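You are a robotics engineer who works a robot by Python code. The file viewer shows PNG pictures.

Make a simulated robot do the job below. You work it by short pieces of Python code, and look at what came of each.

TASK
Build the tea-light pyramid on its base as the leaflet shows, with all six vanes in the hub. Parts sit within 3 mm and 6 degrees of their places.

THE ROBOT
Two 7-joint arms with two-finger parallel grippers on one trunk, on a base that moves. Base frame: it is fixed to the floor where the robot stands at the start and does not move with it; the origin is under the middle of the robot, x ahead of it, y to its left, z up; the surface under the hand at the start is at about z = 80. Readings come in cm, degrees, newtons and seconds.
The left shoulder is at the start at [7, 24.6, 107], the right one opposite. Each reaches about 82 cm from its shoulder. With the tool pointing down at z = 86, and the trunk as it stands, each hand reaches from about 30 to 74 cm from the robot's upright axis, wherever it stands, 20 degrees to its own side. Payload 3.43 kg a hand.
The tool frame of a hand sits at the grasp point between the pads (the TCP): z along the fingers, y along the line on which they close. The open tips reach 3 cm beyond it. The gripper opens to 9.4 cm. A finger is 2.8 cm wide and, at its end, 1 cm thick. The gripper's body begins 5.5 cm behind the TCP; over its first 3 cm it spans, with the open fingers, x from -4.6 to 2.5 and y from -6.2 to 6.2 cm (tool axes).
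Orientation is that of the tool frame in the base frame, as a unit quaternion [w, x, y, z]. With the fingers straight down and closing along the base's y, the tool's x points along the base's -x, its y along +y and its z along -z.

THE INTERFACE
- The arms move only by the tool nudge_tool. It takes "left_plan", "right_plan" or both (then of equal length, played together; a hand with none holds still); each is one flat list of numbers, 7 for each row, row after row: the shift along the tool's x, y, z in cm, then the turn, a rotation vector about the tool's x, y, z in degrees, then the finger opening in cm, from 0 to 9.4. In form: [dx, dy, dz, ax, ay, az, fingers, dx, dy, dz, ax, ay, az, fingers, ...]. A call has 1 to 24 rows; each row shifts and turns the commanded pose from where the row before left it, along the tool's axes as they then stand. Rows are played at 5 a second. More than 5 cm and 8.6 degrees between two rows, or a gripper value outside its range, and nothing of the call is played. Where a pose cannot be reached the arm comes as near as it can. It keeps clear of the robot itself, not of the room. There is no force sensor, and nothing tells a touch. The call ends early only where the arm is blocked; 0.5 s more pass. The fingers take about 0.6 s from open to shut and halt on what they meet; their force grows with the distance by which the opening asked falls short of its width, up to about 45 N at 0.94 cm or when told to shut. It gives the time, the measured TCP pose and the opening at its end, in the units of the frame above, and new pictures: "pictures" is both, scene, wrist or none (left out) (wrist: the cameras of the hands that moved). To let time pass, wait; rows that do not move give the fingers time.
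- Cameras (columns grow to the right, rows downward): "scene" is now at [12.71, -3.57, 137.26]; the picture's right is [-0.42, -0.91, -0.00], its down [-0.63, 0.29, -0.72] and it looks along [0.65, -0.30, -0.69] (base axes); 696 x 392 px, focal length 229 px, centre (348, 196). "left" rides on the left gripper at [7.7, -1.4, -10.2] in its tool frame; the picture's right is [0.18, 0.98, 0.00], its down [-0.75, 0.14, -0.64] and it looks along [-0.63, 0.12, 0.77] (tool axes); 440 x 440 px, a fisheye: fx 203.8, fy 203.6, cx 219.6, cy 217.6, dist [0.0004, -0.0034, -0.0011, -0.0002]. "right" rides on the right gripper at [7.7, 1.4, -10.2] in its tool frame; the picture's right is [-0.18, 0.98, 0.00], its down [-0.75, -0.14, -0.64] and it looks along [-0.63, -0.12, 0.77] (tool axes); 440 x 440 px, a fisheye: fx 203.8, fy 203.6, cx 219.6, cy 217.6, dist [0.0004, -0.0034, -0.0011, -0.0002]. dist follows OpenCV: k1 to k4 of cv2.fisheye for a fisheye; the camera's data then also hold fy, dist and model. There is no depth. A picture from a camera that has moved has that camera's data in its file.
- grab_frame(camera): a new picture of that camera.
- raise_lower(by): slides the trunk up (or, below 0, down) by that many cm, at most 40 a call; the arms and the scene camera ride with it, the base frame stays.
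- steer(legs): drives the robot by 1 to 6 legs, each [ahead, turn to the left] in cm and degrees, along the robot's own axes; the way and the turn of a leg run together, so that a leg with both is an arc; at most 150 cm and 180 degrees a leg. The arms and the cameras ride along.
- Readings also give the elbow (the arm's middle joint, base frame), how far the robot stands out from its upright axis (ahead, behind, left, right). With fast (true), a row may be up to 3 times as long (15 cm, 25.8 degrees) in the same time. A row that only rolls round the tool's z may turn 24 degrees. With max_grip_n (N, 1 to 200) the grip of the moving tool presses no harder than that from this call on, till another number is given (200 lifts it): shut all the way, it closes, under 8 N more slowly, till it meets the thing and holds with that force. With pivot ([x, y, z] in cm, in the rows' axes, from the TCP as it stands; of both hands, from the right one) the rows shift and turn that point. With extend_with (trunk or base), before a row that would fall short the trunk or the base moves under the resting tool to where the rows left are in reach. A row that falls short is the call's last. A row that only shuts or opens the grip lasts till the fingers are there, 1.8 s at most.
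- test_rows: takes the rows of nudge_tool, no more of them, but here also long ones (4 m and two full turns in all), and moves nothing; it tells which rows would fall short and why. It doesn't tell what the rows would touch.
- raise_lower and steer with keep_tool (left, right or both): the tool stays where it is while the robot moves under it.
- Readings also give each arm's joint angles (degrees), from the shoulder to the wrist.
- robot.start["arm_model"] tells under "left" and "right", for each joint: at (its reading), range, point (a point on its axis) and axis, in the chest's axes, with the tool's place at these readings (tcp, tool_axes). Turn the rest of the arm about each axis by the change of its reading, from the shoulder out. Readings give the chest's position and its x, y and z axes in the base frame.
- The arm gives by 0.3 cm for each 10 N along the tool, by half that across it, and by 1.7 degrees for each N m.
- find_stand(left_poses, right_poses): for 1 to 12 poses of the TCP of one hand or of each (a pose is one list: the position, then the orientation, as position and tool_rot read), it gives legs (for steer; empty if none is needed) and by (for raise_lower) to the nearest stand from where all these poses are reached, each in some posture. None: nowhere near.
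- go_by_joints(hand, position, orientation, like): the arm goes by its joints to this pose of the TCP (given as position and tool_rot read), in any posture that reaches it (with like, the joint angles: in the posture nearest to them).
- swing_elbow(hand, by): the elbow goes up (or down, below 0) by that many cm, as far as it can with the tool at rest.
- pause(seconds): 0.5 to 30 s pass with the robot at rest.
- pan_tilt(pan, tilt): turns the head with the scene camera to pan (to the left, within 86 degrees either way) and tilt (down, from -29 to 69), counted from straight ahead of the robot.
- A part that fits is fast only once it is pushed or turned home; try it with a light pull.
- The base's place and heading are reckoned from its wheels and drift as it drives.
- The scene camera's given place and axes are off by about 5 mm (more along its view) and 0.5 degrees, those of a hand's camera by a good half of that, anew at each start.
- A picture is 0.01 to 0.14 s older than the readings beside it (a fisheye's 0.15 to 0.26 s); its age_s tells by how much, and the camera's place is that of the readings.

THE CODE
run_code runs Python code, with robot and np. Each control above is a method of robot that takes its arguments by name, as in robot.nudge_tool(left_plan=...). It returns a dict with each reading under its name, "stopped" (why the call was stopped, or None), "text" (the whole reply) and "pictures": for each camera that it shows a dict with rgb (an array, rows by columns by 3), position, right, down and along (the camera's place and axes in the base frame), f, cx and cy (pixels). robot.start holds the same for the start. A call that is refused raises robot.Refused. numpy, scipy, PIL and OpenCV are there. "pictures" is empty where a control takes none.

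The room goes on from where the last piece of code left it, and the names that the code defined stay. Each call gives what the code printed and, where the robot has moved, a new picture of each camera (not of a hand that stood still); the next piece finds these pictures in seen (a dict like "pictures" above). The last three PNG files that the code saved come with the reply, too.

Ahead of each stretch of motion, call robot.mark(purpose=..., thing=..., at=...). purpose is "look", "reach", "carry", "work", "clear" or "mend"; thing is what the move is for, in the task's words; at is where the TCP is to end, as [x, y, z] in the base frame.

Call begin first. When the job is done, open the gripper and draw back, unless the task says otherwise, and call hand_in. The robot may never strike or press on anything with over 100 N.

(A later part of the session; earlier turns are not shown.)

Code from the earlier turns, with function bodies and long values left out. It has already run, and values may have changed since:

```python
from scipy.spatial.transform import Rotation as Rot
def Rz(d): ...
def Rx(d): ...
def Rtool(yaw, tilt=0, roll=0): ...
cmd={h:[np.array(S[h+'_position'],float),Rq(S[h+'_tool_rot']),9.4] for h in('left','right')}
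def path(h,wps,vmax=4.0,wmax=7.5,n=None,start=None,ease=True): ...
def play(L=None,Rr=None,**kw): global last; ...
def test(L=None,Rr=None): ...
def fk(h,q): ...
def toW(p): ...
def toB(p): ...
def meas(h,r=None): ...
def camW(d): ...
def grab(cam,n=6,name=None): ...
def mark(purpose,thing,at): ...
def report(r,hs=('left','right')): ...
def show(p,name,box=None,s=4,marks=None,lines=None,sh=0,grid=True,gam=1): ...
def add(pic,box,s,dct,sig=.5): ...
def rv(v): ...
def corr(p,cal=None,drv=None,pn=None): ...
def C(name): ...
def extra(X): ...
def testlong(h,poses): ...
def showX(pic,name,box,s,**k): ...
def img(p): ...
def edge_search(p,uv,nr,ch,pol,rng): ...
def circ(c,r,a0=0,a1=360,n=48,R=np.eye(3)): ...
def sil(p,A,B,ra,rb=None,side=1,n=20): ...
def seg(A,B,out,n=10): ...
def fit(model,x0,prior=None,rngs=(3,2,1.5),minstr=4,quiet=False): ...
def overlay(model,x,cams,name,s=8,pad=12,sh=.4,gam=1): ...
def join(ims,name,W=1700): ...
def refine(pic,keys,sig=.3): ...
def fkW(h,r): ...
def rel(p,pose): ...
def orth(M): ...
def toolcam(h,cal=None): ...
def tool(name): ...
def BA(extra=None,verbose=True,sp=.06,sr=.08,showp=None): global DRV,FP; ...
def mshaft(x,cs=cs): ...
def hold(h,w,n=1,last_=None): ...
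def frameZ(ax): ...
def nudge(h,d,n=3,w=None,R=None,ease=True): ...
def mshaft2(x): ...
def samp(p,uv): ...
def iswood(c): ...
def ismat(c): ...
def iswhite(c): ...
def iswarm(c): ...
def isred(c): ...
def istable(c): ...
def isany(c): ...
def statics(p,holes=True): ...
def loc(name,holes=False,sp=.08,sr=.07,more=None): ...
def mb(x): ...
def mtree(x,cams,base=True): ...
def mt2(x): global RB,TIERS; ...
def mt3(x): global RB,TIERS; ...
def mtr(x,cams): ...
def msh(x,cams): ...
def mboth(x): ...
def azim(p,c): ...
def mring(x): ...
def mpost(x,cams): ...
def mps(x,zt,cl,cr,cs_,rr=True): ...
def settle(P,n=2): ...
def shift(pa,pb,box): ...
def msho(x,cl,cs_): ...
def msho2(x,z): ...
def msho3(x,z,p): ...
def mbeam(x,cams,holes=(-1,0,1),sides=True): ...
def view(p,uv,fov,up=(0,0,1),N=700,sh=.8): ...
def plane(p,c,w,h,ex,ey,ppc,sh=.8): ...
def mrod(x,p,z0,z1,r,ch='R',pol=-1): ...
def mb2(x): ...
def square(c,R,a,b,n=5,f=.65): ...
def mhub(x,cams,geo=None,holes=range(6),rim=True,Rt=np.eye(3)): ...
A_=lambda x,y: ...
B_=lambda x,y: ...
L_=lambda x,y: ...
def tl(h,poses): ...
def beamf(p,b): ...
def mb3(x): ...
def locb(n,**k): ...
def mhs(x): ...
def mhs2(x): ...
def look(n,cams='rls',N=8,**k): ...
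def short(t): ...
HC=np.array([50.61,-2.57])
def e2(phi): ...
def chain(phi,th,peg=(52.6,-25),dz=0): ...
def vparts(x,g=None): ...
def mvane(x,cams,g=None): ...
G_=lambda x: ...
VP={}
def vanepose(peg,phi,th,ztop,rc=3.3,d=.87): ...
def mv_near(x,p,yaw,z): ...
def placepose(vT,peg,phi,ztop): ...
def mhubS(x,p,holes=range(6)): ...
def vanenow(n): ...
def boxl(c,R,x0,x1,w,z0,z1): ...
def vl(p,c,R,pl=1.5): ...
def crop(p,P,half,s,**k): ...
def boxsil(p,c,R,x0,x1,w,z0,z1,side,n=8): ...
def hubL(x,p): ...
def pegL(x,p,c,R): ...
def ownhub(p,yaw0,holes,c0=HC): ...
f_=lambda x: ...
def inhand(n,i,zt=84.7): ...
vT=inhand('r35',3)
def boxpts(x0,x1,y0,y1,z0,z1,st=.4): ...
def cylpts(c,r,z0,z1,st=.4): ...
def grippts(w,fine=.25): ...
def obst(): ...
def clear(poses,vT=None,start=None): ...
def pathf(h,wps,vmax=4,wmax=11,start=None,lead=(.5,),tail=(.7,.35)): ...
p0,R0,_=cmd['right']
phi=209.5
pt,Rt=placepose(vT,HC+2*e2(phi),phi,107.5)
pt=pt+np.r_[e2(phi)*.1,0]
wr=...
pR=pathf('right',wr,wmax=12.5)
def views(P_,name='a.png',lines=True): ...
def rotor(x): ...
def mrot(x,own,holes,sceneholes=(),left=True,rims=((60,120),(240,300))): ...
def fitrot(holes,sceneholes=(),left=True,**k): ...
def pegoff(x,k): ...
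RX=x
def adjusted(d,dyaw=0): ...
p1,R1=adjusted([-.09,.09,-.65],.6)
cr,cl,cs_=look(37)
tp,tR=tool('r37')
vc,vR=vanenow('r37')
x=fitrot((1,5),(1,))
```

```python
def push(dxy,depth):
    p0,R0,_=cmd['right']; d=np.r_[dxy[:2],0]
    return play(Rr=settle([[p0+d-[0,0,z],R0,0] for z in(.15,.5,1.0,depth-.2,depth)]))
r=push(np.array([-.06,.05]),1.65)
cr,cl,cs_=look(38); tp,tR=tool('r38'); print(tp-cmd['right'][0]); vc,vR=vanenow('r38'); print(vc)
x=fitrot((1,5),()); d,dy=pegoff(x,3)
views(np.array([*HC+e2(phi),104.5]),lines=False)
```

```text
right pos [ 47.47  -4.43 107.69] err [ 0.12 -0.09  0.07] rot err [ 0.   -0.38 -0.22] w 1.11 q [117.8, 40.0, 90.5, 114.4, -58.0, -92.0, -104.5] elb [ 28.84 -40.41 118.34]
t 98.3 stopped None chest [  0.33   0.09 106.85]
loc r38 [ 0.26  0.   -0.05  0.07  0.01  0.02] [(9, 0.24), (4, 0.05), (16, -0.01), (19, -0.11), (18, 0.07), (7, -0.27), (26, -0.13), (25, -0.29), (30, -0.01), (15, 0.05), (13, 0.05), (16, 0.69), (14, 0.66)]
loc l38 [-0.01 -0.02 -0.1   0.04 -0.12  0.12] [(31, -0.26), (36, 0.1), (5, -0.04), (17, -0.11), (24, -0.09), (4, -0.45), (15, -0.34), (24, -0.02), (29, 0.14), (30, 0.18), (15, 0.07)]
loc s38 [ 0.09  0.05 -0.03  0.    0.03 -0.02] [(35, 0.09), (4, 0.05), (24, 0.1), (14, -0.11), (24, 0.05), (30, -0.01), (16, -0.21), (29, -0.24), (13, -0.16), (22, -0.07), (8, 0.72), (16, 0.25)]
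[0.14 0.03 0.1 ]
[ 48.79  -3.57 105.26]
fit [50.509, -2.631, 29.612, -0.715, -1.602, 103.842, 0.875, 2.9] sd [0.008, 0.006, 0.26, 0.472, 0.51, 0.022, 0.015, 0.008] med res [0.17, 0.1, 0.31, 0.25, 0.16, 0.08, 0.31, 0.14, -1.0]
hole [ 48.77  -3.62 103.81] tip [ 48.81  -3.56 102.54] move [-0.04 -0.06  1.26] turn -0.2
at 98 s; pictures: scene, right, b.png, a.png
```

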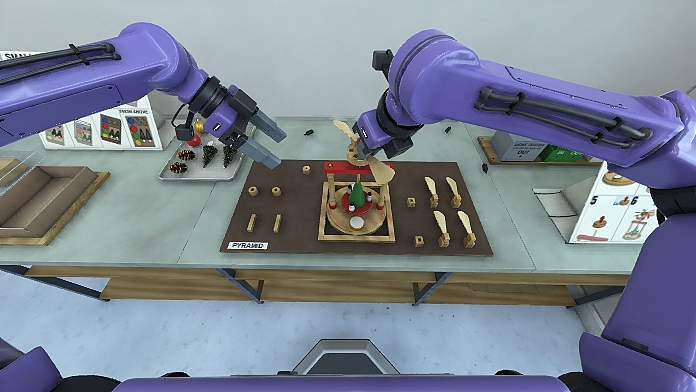

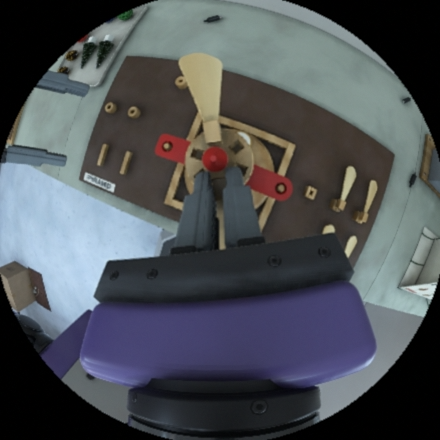

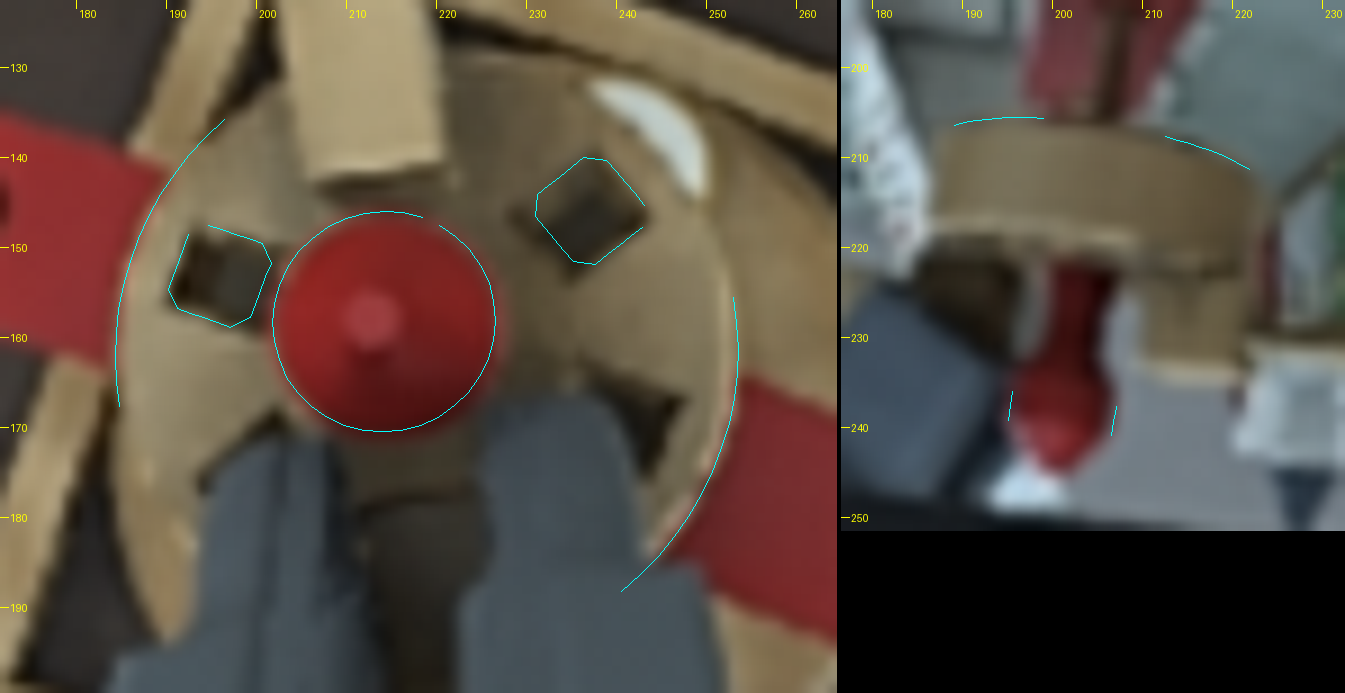

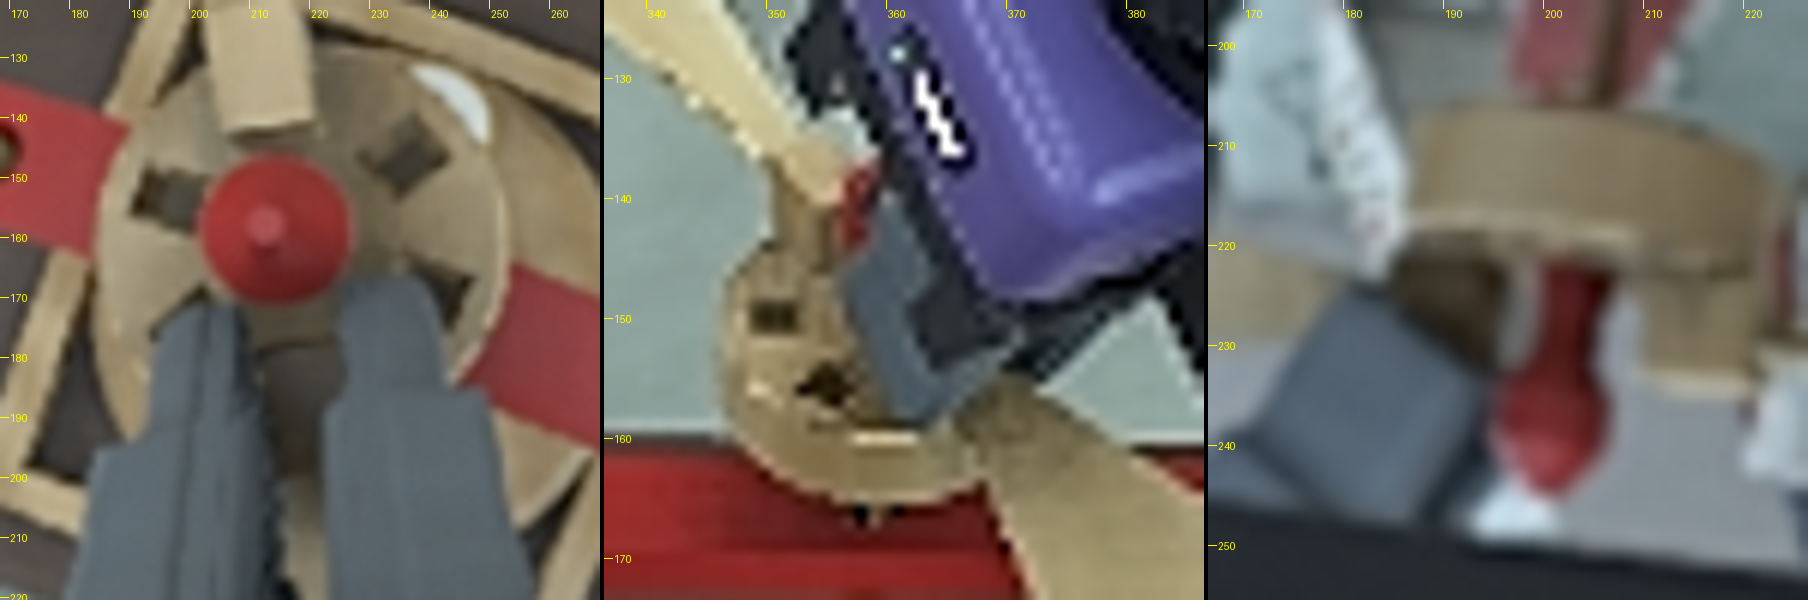

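```python
def planback(phi,i,off,relief=.1,wopen=1.8):
    p0,R0,_=cmd['right']; p1=p0+[0,0,relief]; e=np.r_[e2(phi),0]
    pv,Rv=vanepose(VP[i][:2],VP[i][3],30,84.7,3.33,.87); g=pv-np.array(off)
    up=p1+e*.7+[0,0,3.0]; f=lambda t:Rtool(phi*(1-t)+VP[i][3]*t,-30)
    mid=np.array([(up[0]+g[0])/2,-15.5,110.3]); 
    if abs(phi)>100: wr=[(up,R0,wopen),(np.array([up[0]*.75+g[0]*.25,min(up[1],-3)-5,112.8]),f(.15),2.2),(mid+[0,-2,0],f(.42),2.4),(g+[0,-.5,15],f(.78),2.4),(g+[0,0,4],Rv,2.4),(g,Rv,2.4)]
    else: wr=[(up,R0,wopen),(np.array([up[0],min(up[1],0)-5,112]),f(.12),2.2),(np.array([mid[0],-19,108.5]),f(.45),2.4),(g+[0,0,13],f(.88),2.4),(g+[0,0,3],Rv,2.4),(g,Rv,2.4)]
    return p1,R0,g,wr
DONE=[30,210]; LEFT=[2,4,5]
p1,R0,g,wr=planback(210,1,(.1,.17,0))
pR=pathf('right',wr,wmax=13,start=[p1,R0,1.8]); print(len(pR)); clear(pR,start=[p1,R0,1.8]); test(Rr=pR); print(np.array([q[0] for q in pR]))
```

```text
20
hand [0.5, 2.1, 3.7, 4.4, 4.6, 5.1, 5.9, 6.7, 7.3, 7.3, 7.6, 8.0, 7.3, 6.8, 6.5, 7.2, 6.9, 4.8, 3.6, 2.7]
every row is in reach
[[ 46.94  -4.5  109.91]
 [ 46.35  -5.61 111.67]
 [ 45.89  -7.88 112.56]
 [ 45.52 -10.04 112.79]
 [ 45.24 -11.88 112.55]
 [ 45.   -13.67 112.03]
 [ 44.77 -15.38 111.33]
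 [ 44.52 -17.   110.55]
 [ 44.18 -18.6  109.73]
 [ 43.72 -20.36 108.72]
 [ 43.2  -22.13 107.51]
 [ 42.71 -23.71 106.11]
 [ 42.33 -24.91 104.52]
 [ 42.12 -25.54 102.74]
 [ 42.11 -25.54 100.63]
 [ 42.11 -25.37  97.85]
 [ 42.11 -25.18  94.6 ]
 [ 42.11 -25.08  91.15]
 [ 42.11 -25.08  88.51]
 [ 42.11 -25.08  87.09]]
at 98 s; pictures: scene
```

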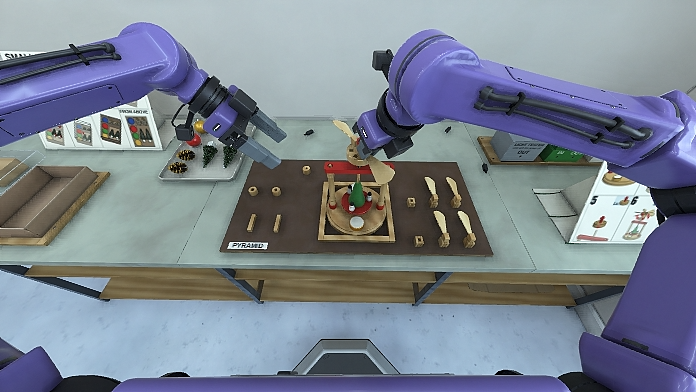

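```python
def goback(phi,i,off,name_old,name_new,n,relief=.1,wopen=1.8):
    global cr,cl,cs_,tp,tR
    p1,R0,g,wr=planback(phi,i,off,relief,wopen)
    pR=pathf('right',wr,wmax=13,start=[p1,R0,wopen],lead=(.35,.65))
    mark('clear',name_old,wr[0][0]); play(Rr=[[p1,R0,0],[p1,R0,wopen]])
    mark('reach',name_new,g); play(Rr=settle(pR),fast=True)
    cr,cl,cs_=look(n); tp,tR=tool('r%d'%n); print(tp-cmd['right'][0])
    x=fit(lambda x:mv_near(x,cr,VP[i][3],84.7)[:4],VP[i][:2]+[0,-.1],prior=[.2,.2],rngs=(2.5,1.5,1.2)); overlay(lambda x:mv_near(x,cr,VP[i][3],84.7),x,[cr],'b.png',s=7,pad=20,gam=.7)
    want=vanepose(x[:2],VP[i][3],30,84.7,3.36,.87)[0]-tp; print('want',want)
    P_=np.array([*HC,104.5]); join([crop(cs_,P_,55,8),crop(cl,P_,65,7,sh=.5,gam=.8)],'a.png',W=1850); return want
want=goback(210,1,(.1,.17,0),'second vane','third vane',39)
```

```text
right pos [ 47.49  -4.3  107.66] err [ 0.14  0.03 -0.06] rot err [-0.05  0.24  0.32] w 1.76 q [117.6, 40.0, 90.7, 114.0, -57.5, -92.0, -105.3] elb [ 28.98 -40.55 118.  ]
t 99.3 stopped None chest [  0.37   0.1  106.85]
right pos [ 42.22 -25.03  86.99] err [ 0.11  0.05 -0.1 ] rot err [-0.06  0.09 -0.06] w 2.34 q [138.9, 18.9, 11.8, 101.2, 4.0, -86.0, 41.1] elb [ 27.8  -33.03 126.17]
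t 103.7 stopped None chest [  0.38   0.1  106.88]
loc r39 [ 0.28  0.16  0.08  0.03  0.11 -0.01] [(19, 0.1), (13, 0.04), (15, 0.04), (9, -0.34), (8, -0.66), (8, 0.06), (1, -0.94)]
loc l39 [ 0.02 -0.02 -0.13  0.04 -0.13  0.08] [(28, -0.14), (35, 0.1), (3, 0.01), (15, -0.13), (24, -0.1), (3, -0.19), (13, -0.31), (24, -0.06), (30, 0.19), (30, 0.31), (3, 0.35), (16, 0.14)]
loc s39 [ 0.1   0.04 -0.04  0.01  0.02 -0.02] [(34, 0.07), (3, 0.33), (24, 0.11), (14, -0.15), (24, 0.08), (13, -0.08), (14, -0.24), (29, -0.24), (12, -0.09), (22, -0.02), (8, 0.82), (16, 0.41)]
[0.23 0.11 0.05]
fit [40.487, -24.988] sd [0.013, 0.015] med res [0.23, 0.37, 0.33, 0.44]
want [-0.14 -0.02 -0.05]
at 104 s; pictures: scene, right, b.png, a.png
```

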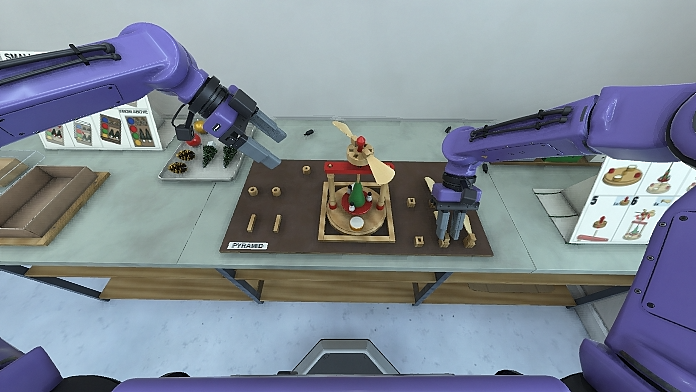

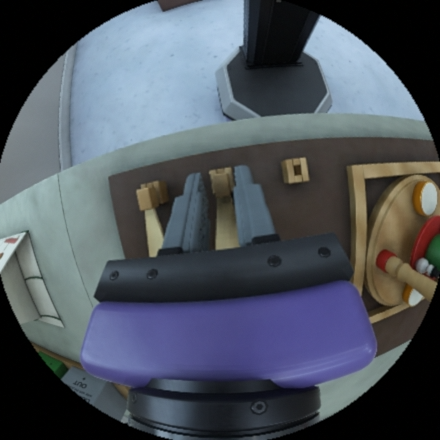

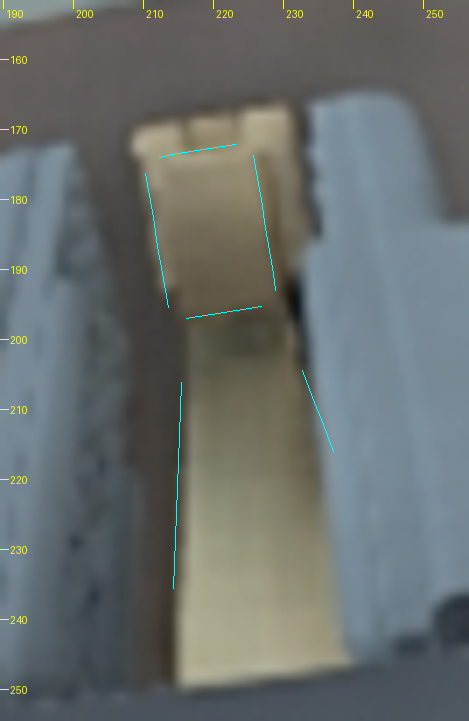

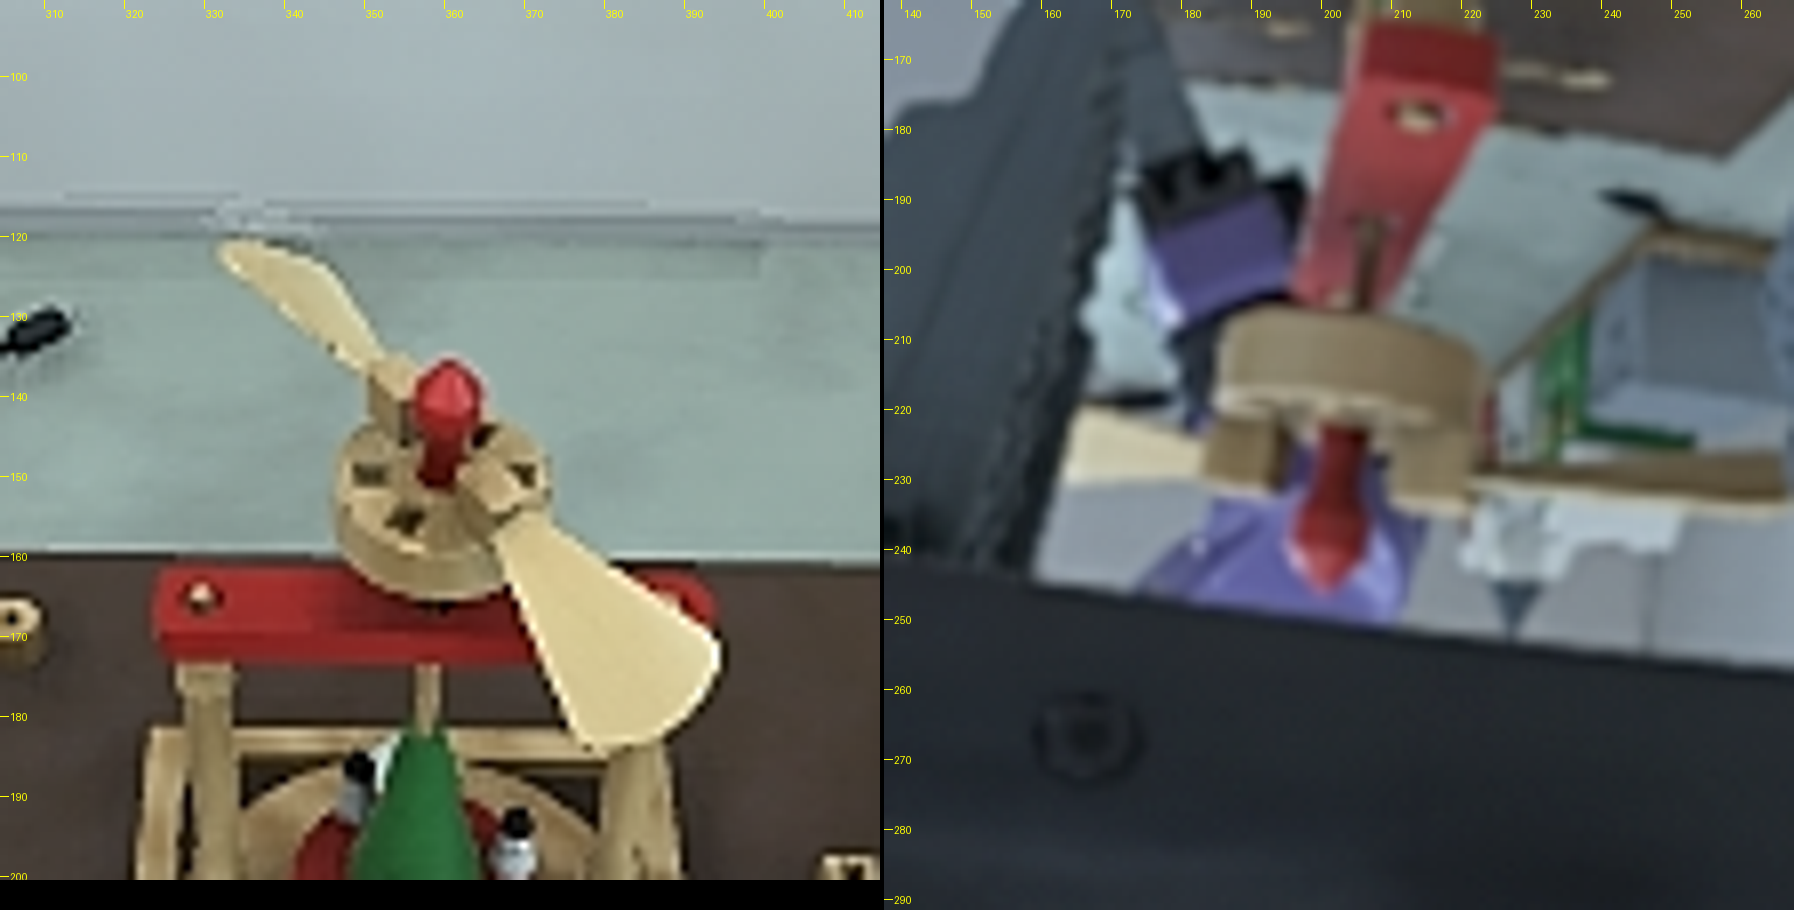

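```python
def grip(i,d,n):
    global vT,cr,tp,tR
    pR=nudge('right',d,1,w=2.0); pR+=hold('right',0,1,pR[-1])
    r=play(Rr=settle(pR,1),max_grip_n=28)
    cr,=look(n,'r'); tp,tR=tool('r%d'%n); print(tp-cmd['right'][0])
    vT=inhand('r%d'%n,i); c=vT[1].T@(np.array([-1.33,0,3])-vT[0]); print('pad corner in vane frame',c,'tip edge crosses top at r=%.2f'%(2+c[0]+c[2]*1.732))
def plancarry(phi,off):
    p0,R0,_=cmd['right']; e=np.r_[e2(phi),0]
    pt,Rt=placepose(vT,HC+2.08*e2(phi),phi,107.5); pt=pt-np.array(off); f=lambda t:Rz(phi*t)@R0
    if phi>100: wr=[(p0+[0,0,3.5],R0,0),(np.array([p0[0]*.7+47*.3,p0[1]*.8-3.5,102]),f(.27),0),((47,-16,111),f(.6),0),((46.8,-6.5,113.6),f(.88),0),(pt+e*.3+[0,-.2,2.8],Rt,0),(pt,Rt,0)]
    elif phi>0: wr=[(p0+[0,0,3.5],R0,0),(np.array([p0[0]*.6+47*.4,p0[1]*.8-3.5,102]),f(.3),0),((46.5,-12,112.6),f(.75),0),((48,-3,114.2),f(.97),0),(pt+e*.3+[-.2,0,2.8],Rt,0),(pt,Rt,0)]
    else: wr=[(p0+[0,0,3.5],R0,0),(np.array([p0[0]*.7+pt[0]*.3,p0[1]*.85-2,102]),f(.45),0),(np.array([pt[0],-14,111]),f(.9),0),(pt+e*.3+[0,-.4,2.6],Rt,0),(pt,Rt,0)]
    pR=pathf('right',wr,wmax=12.5); print(len(pR)); clear(pR,vT); test(Rr=pR); return pR
grip(1,[-.05,.03,-.05],40)
phi=149.6; pR=plancarry(phi,(.15,.1,0))
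```

```text
right pos [ 42.28 -24.97  87.02] err [ 0.23  0.08 -0.02] rot err [-0.14  0.08  0.08] w 1.1 q [139.0, 18.9, 11.8, 101.4, 3.9, -85.9, 41.1] elb [ 27.8  -33.03 126.17]
t 104.9 stopped None chest [  0.37   0.09 106.88]
loc r40 [ 0.21  0.1  -0.12  0.01  0.07  0.08] [(20, 0.0), (12, 0.11), (15, 0.09), (9, -0.15), (15, -0.64), (8, 0.04), (1, -0.52)]
[ 0.23  0.05 -0.04]
fit [0.11] sd [0.016] med res [0.22]
pad corner in vane frame [ 1.29 -0.   -0.96] tip edge crosses top at r=1.64
16
hand [3.7, 5.0, 6.2, 6.3, 5.3, 4.7, 4.7, 5.9, 7.3, 6.9, 5.9, 5.4, 3.9, 3.2, 2.2, 0.9]
vane [2.5, 3.5, 6.5, 9.3, 7.7, 6.8, 6.1, 4.7, 3.9, 3.2, 3.5, 4.3, 3.6, 1.4, 1.1, 0.7]
every row is in reach
at 105 s; pictures: scene, right, b.png
```

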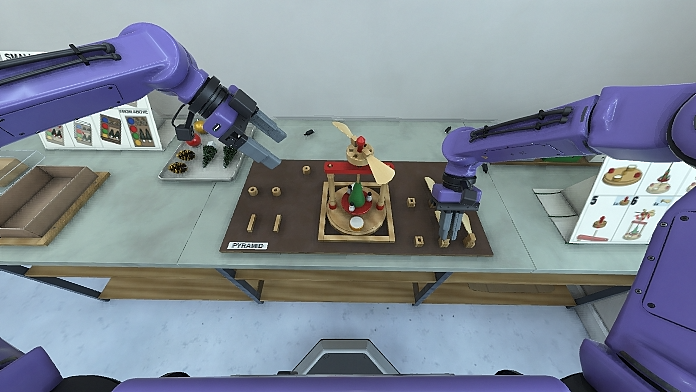

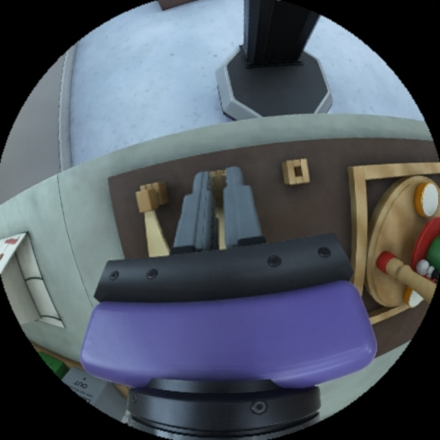

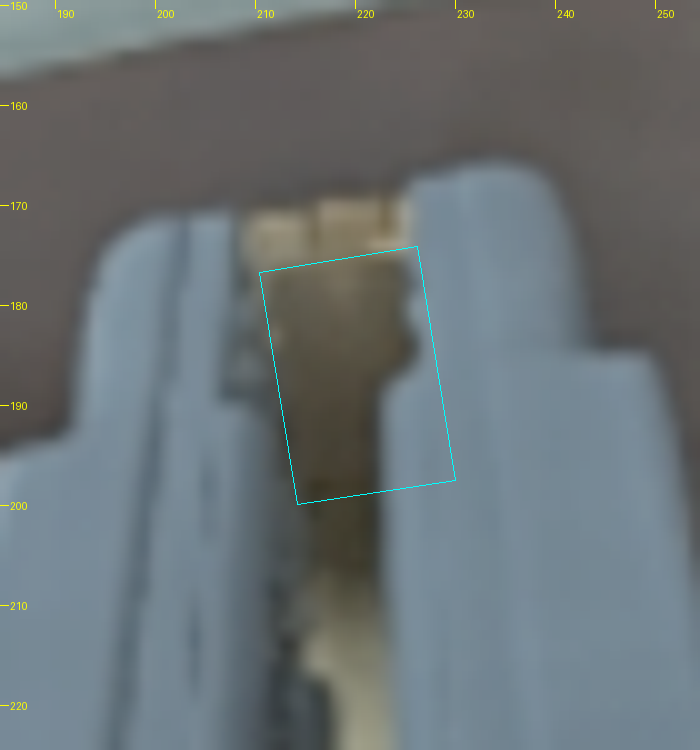

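```python
def carry(name,pR,phi,n):
    global cr,cl,cs_,tp,tR,vc,vR
    mark('carry',name,pR[-1][0]); play(Rr=settle(pR),fast=True)
    cr,cl,cs_=look(n); tp,tR=tool('r%d'%n); print(tp-cmd['right'][0]); vc,vR=vanenow('r%d'%n); print(vc,np.degrees(Rot.from_matrix(vR@Rz(phi).T).as_rotvec()))
    views(np.array([*HC+e2(phi),104.8]))
carry('third vane',pR,phi,41)
RX=np.array([50.56,-2.6,29.7,0,-1,103.83,.87,2.9])
x=fitrot((4,5),(),left=False); d,dy=pegoff(x,2)
```

```text
right pos [ 47.49  -0.61 109.67] err [ 0.24  0.17 -0.14] rot err [-0.01  0.05  0.3 ] w 1.1 q [134.9, 12.7, 75.8, 94.6, -37.5, -114.8, -36.4] elb [ 28.68 -27.65 127.08]
t 108.7 stopped None chest [  0.36   0.15 106.8 ]
loc r41 [ 0.13 -0.06 -0.01  0.08 -0.01  0.  ] [(6, -0.06), (6, -0.08), (18, 0.01), (20, -0.11), (7, 0.08), (12, -0.67), (30, -0.02), (26, -0.08), (17, 0.1), (14, -0.06), (6, 0.01), (16, 0.7), (10, 0.16)]
loc l41 [ 0.03 -0.12 -0.15  0.01 -0.02  0.09] [(26, -0.2), (35, 0.09), (1, -0.03), (12, -0.08), (24, -0.14), (3, -0.29), (14, -0.35), (24, -0.09), (30, 0.19), (30, 0.2), (2, 0.19), (16, 0.05)]
loc s41 [ 0.15  0.02 -0.01  0.02  0.05 -0.04] [(35, 0.11), (4, 0.0), (24, 0.1), (14, -0.16), (24, 0.06), (30, -0.07), (15, -0.27), (30, -0.27), (4, -0.02), (22, -0.06), (7, 0.46), (7, -0.37)]
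[ 0.38  0.07 -0.03]
[ 49.05  -1.54 107.47] [-0.07  0.03  0.27]
fit [50.589, -2.55, 29.961, -0.946, 0.075, 103.481, 0.888, 2.919] sd [0.027, 0.011, 0.442, 0.339, 0.377, 0.129, 0.009, 0.018] med res [0.16, 0.11, 0.15, 0.62, 0.08]
hole [ 48.86  -1.55 103.47] tip [ 49.05  -1.55 104.75] move [-0.19 -0.   -1.28] turn 0.1
at 109 s; pictures: scene, right, a.png, b.png
```

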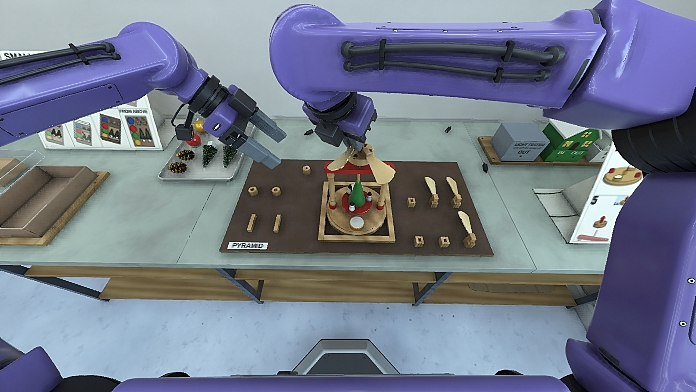

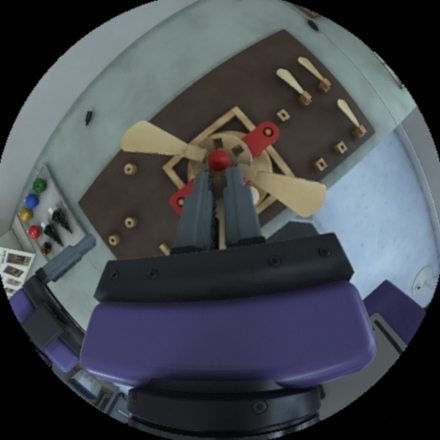

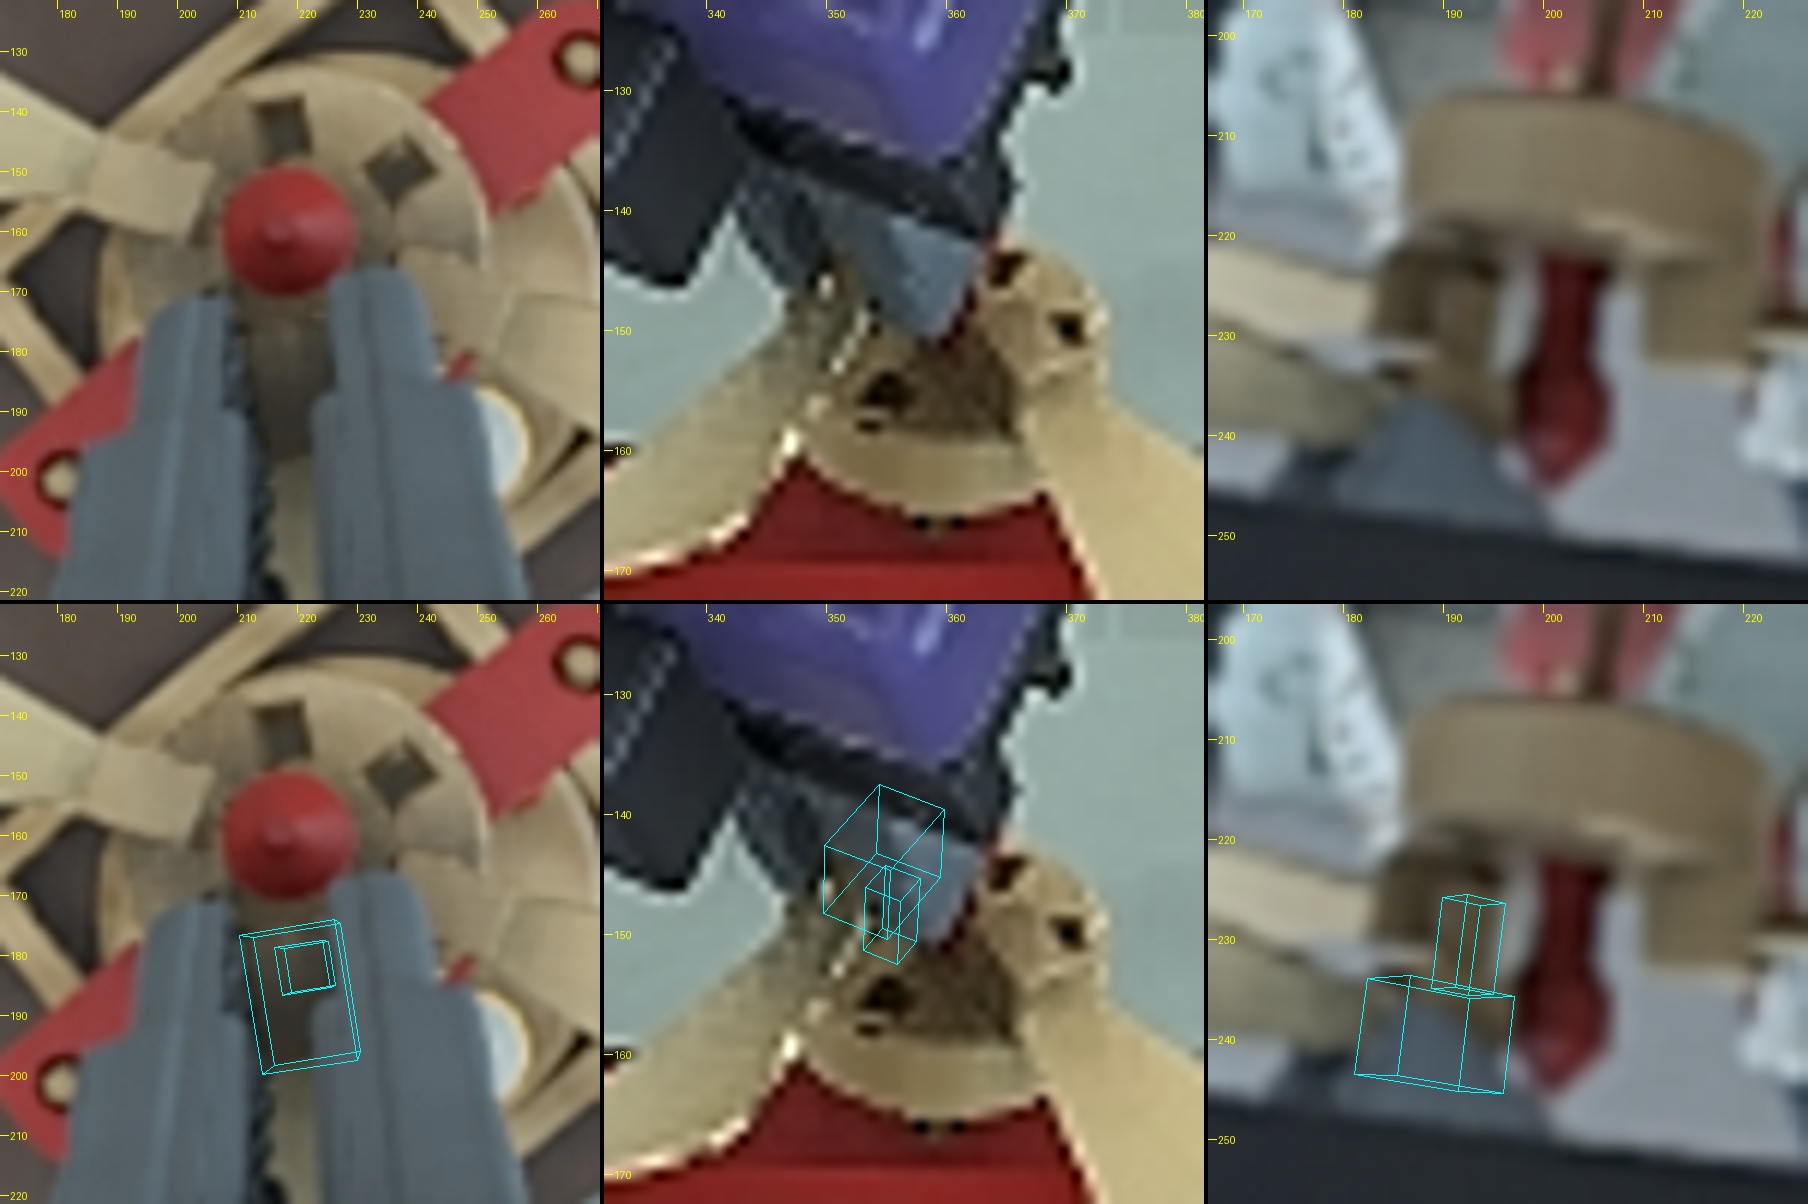

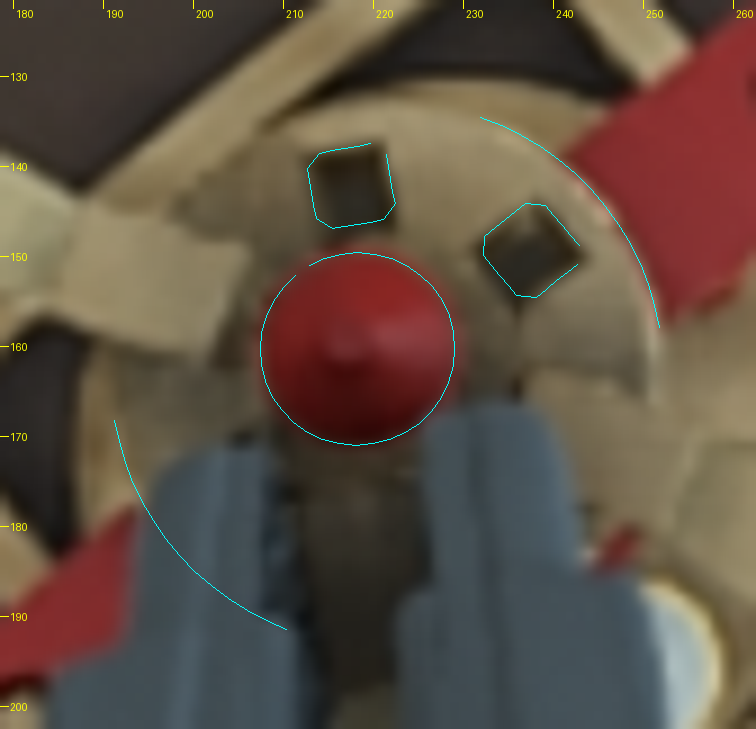

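```python
def fitrot(holes,sceneholes=(),left=True,**k):
    f_=lambda x:mrot(x,cr,holes,sceneholes,left,**k)
    x=fit(f_,RX,prior=[.2,.2,3,2,2,.015,.01,.015]); overlay(f_,x,[cr]+([cl] if left else [])+([cs_] if sceneholes else []),'b.png',s=9); return x
x=fitrot((4,5),(2,5),left=True,rims=((245,295),)); d,dy=pegoff(x,2)
xp=fit(lambda x:pegL(x,cl,vc,vR)[:2],[vc[0],104.75,.34],prior=[.3,.01,.01]); print('left camera: peg x',xp[0])
```

```text
fit [50.518, -2.525, 30.444, -0.115, 0.361, 103.83, 0.867, 2.904] sd [0.012, 0.009, 0.385, 0.27, 0.32, 0.011, 0.006, 0.011] med res [0.25, 0.22, 0.21, 0.22, 0.13, 0.07, 0.12, 0.26, -1.0, 0.64]
hole [ 48.78  -1.54 103.84] tip [ 49.05  -1.55 104.75] move [-0.27  0.01 -0.91] turn 0.6
fit [49.016, 104.75, 0.304] sd [0.018, 0.01, 0.013] med res [0.02, 0.07]
left camera: peg x 49.01577355699881
at 109 s; pictures: b.png
```

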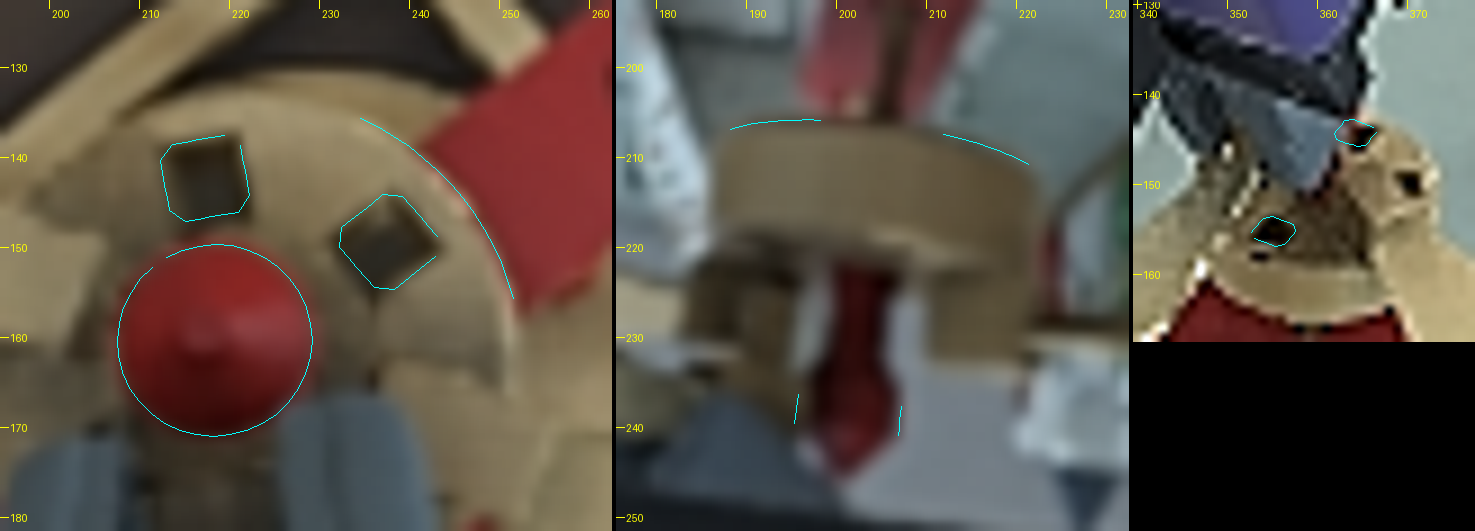

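```python
def mouth(d,dy,n,k,holes,sceneholes,name,**kw):
    global cr,cl,cs_,tp,tR,vc,vR,RX
    p1,R1=adjusted(d,dy); mark('work',name,p1-[0,0,1.5])
    play(Rr=settle(path('right',[(p1,R1,0)],n=2)))
    cr,cl,cs_=look(n); tp,tR=tool('r%d'%n); print(tp-cmd['right'][0]); vc,vR=vanenow('r%d'%n)
    x=fitrot(holes,sceneholes,**kw); RX=x; out=pegoff(x,k); views(np.array([*HC+e2(30+60*k),104.5]),lines=False); return out
RX=x
d,dy=mouth([-.23,0,-.7],.3,42,2,(4,5),(),'third vane into the hub',rims=((245,295),))
xp=fit(lambda x:pegL(x,cl,vc,vR)[:2],[vc[0],104.05,.32],prior=[.3,.01,.01]); print('left camera: peg x',xp[0])
```

```text
right pos [ 47.22  -0.76 109.  ] err [ 0.21  0.03 -0.11] rot err [-0.15  0.03 -0.4 ] w 1.1 q [134.7, 12.8, 75.5, 95.9, -38.2, -114.0, -35.8] elb [ 28.72 -27.87 126.74]
t 109.6 stopped None chest [  0.26   0.09 107.  ]
loc r42 [ 0.12  0.1  -0.09 -0.02  0.04  0.01] [(9, -0.19), (6, -0.08), (17, 0.05), (19, -0.14), (7, 0.06), (12, -0.71), (30, 0.09), (26, -0.14), (17, -0.14), (14, 0.06), (7, 0.25), (16, 0.76), (12, 0.82)]
loc l42 [ 0.04 -0.06 -0.02 -0.   -0.15  0.05] [(26, -0.18), (36, 0.09), (1, -0.16), (13, -0.1), (24, -0.12), (3, -0.36), (12, -0.29), (24, -0.07), (30, 0.19), (30, 0.25), (1, 0.01), (16, 0.17)]
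loc s42 [ 0.1   0.06  0.   -0.    0.04 -0.02] [(34, 0.07), (3, 0.2), (24, 0.1), (15, -0.12), (24, 0.04), (30, -0.06), (15, -0.3), (29, -0.31), (5, 0.16), (16, -0.05), (7, 0.55), (11, 0.46)]
[ 0.3   0.06 -0.05]
fit [50.523, -2.569, 29.846, 0.079, -0.102, 103.825, 0.868, 2.909] sd [0.014, 0.009, 0.443, 0.256, 0.334, 0.011, 0.005, 0.012] med res [0.16, 0.1, 0.12, 0.1, 0.12, 0.23, -1.0, 0.52]
hole [ 48.79  -1.56 103.82] tip [ 48.74  -1.56 104.03] move [ 0.06 -0.01 -0.21] turn 0.1
fit [48.972, 104.05, 0.324] sd [0.015, 0.01, 0.008] med res [0.11, 0.03]
left camera: peg x 48.97218987614888
at 110 s; pictures: scene, right, b.png, a.png
```

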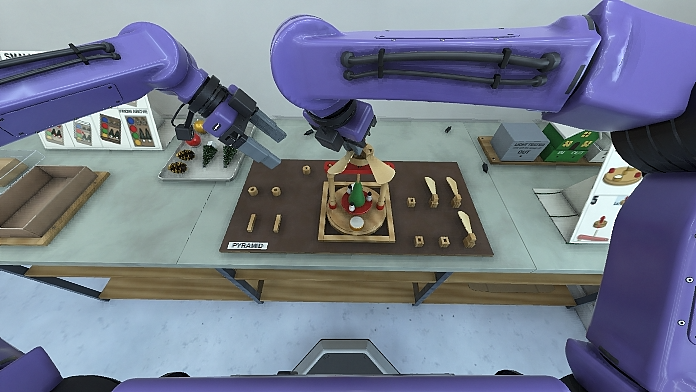

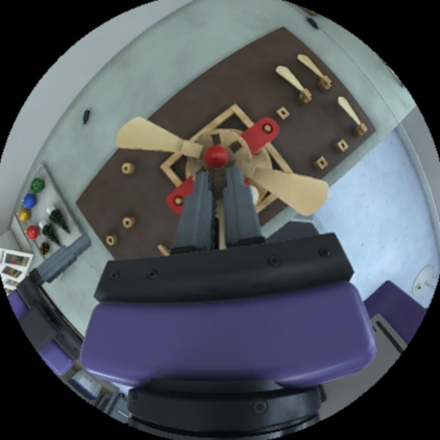

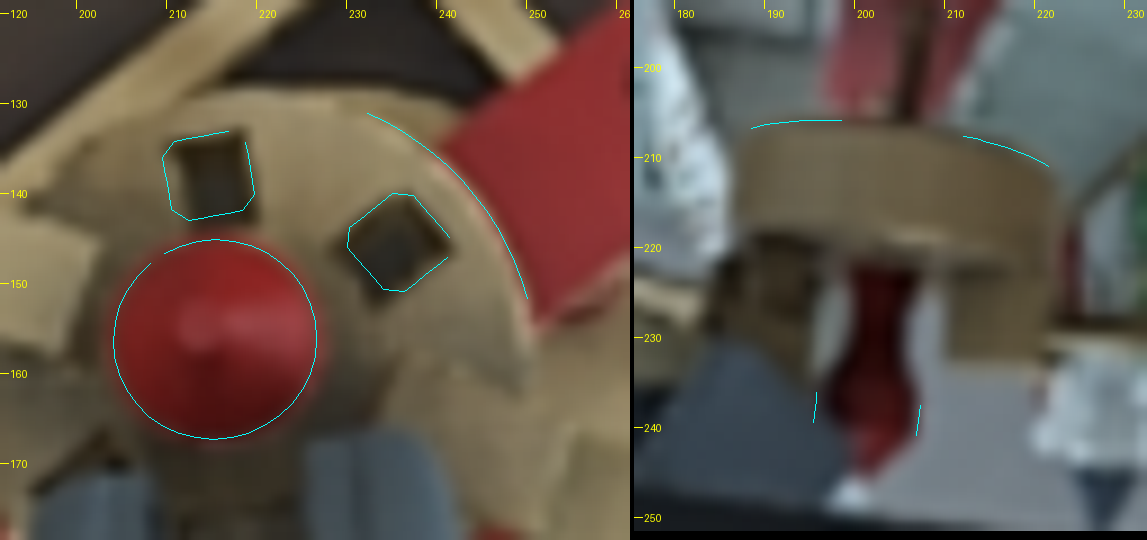

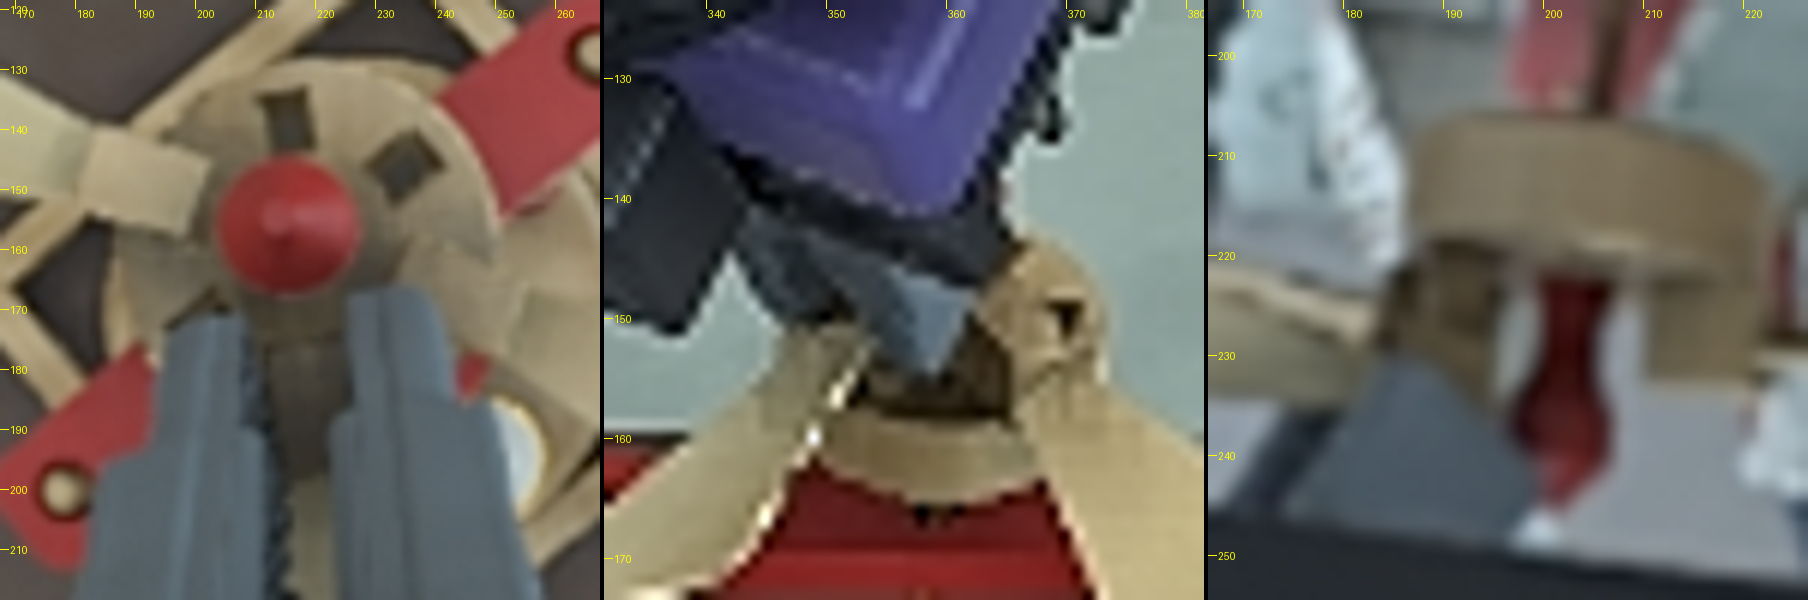

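```python
r=push(np.array([.02,0]),1.62)
cr,cl,cs_=look(43); tp,tR=tool('r43'); print(tp-cmd['right'][0]); vc,vR=vanenow('r43'); print(vc,np.degrees(Rot.from_matrix(vR@Rz(149.7).T).as_rotvec()))
views(np.array([*HC+e2(150),104.5]),lines=False)
```

```text
right pos [ 47.02  -0.73 107.62] err [-0.01  0.06  0.13] rot err [-0.13 -0.31 -0.14] w 1.1 q [134.1, 13.0, 74.7, 97.7, -40.1, -112.3, -35.0] elb [ 28.77 -28.22 126.39]
t 111.1 stopped None chest [  0.2   0.1 107. ]
loc r43 [ 0.12  0.12 -0.03  0.11  0.02  0.15] [(2, 0.08), (7, -0.0), (17, 0.01), (19, -0.14), (7, 0.21), (12, -0.56), (30, 0.08), (26, -0.09), (16, 0.08), (1, 0.29), (6, 0.44), (6, -0.08)]
loc l43 [ 0.41  0.04  0.05 -0.09  0.51 -0.01] [(25, -0.13), (36, 0.09), (2, 0.03), (13, -0.17), (24, -0.19), (3, -0.62), (13, -0.26), (24, 0.33), (30, 0.15), (30, 0.01), (1, -0.37), (14, -0.1)]
loc s43 [ 0.31  0.04  0.22  0.    0.29 -0.01] [(32, 0.11), (4, -0.02), (24, 0.01), (11, -0.12), (24, 0.01), (30, -0.15), (17, -0.18), (29, -0.39), (8, -0.16), (15, -0.43), (9, 0.6), (16, 0.24)]
[0.12 0.03 0.21]
[ 48.58  -1.6  105.39] [-0.14 -0.25  0.06]
at 111 s; pictures: scene, right, a.png
```

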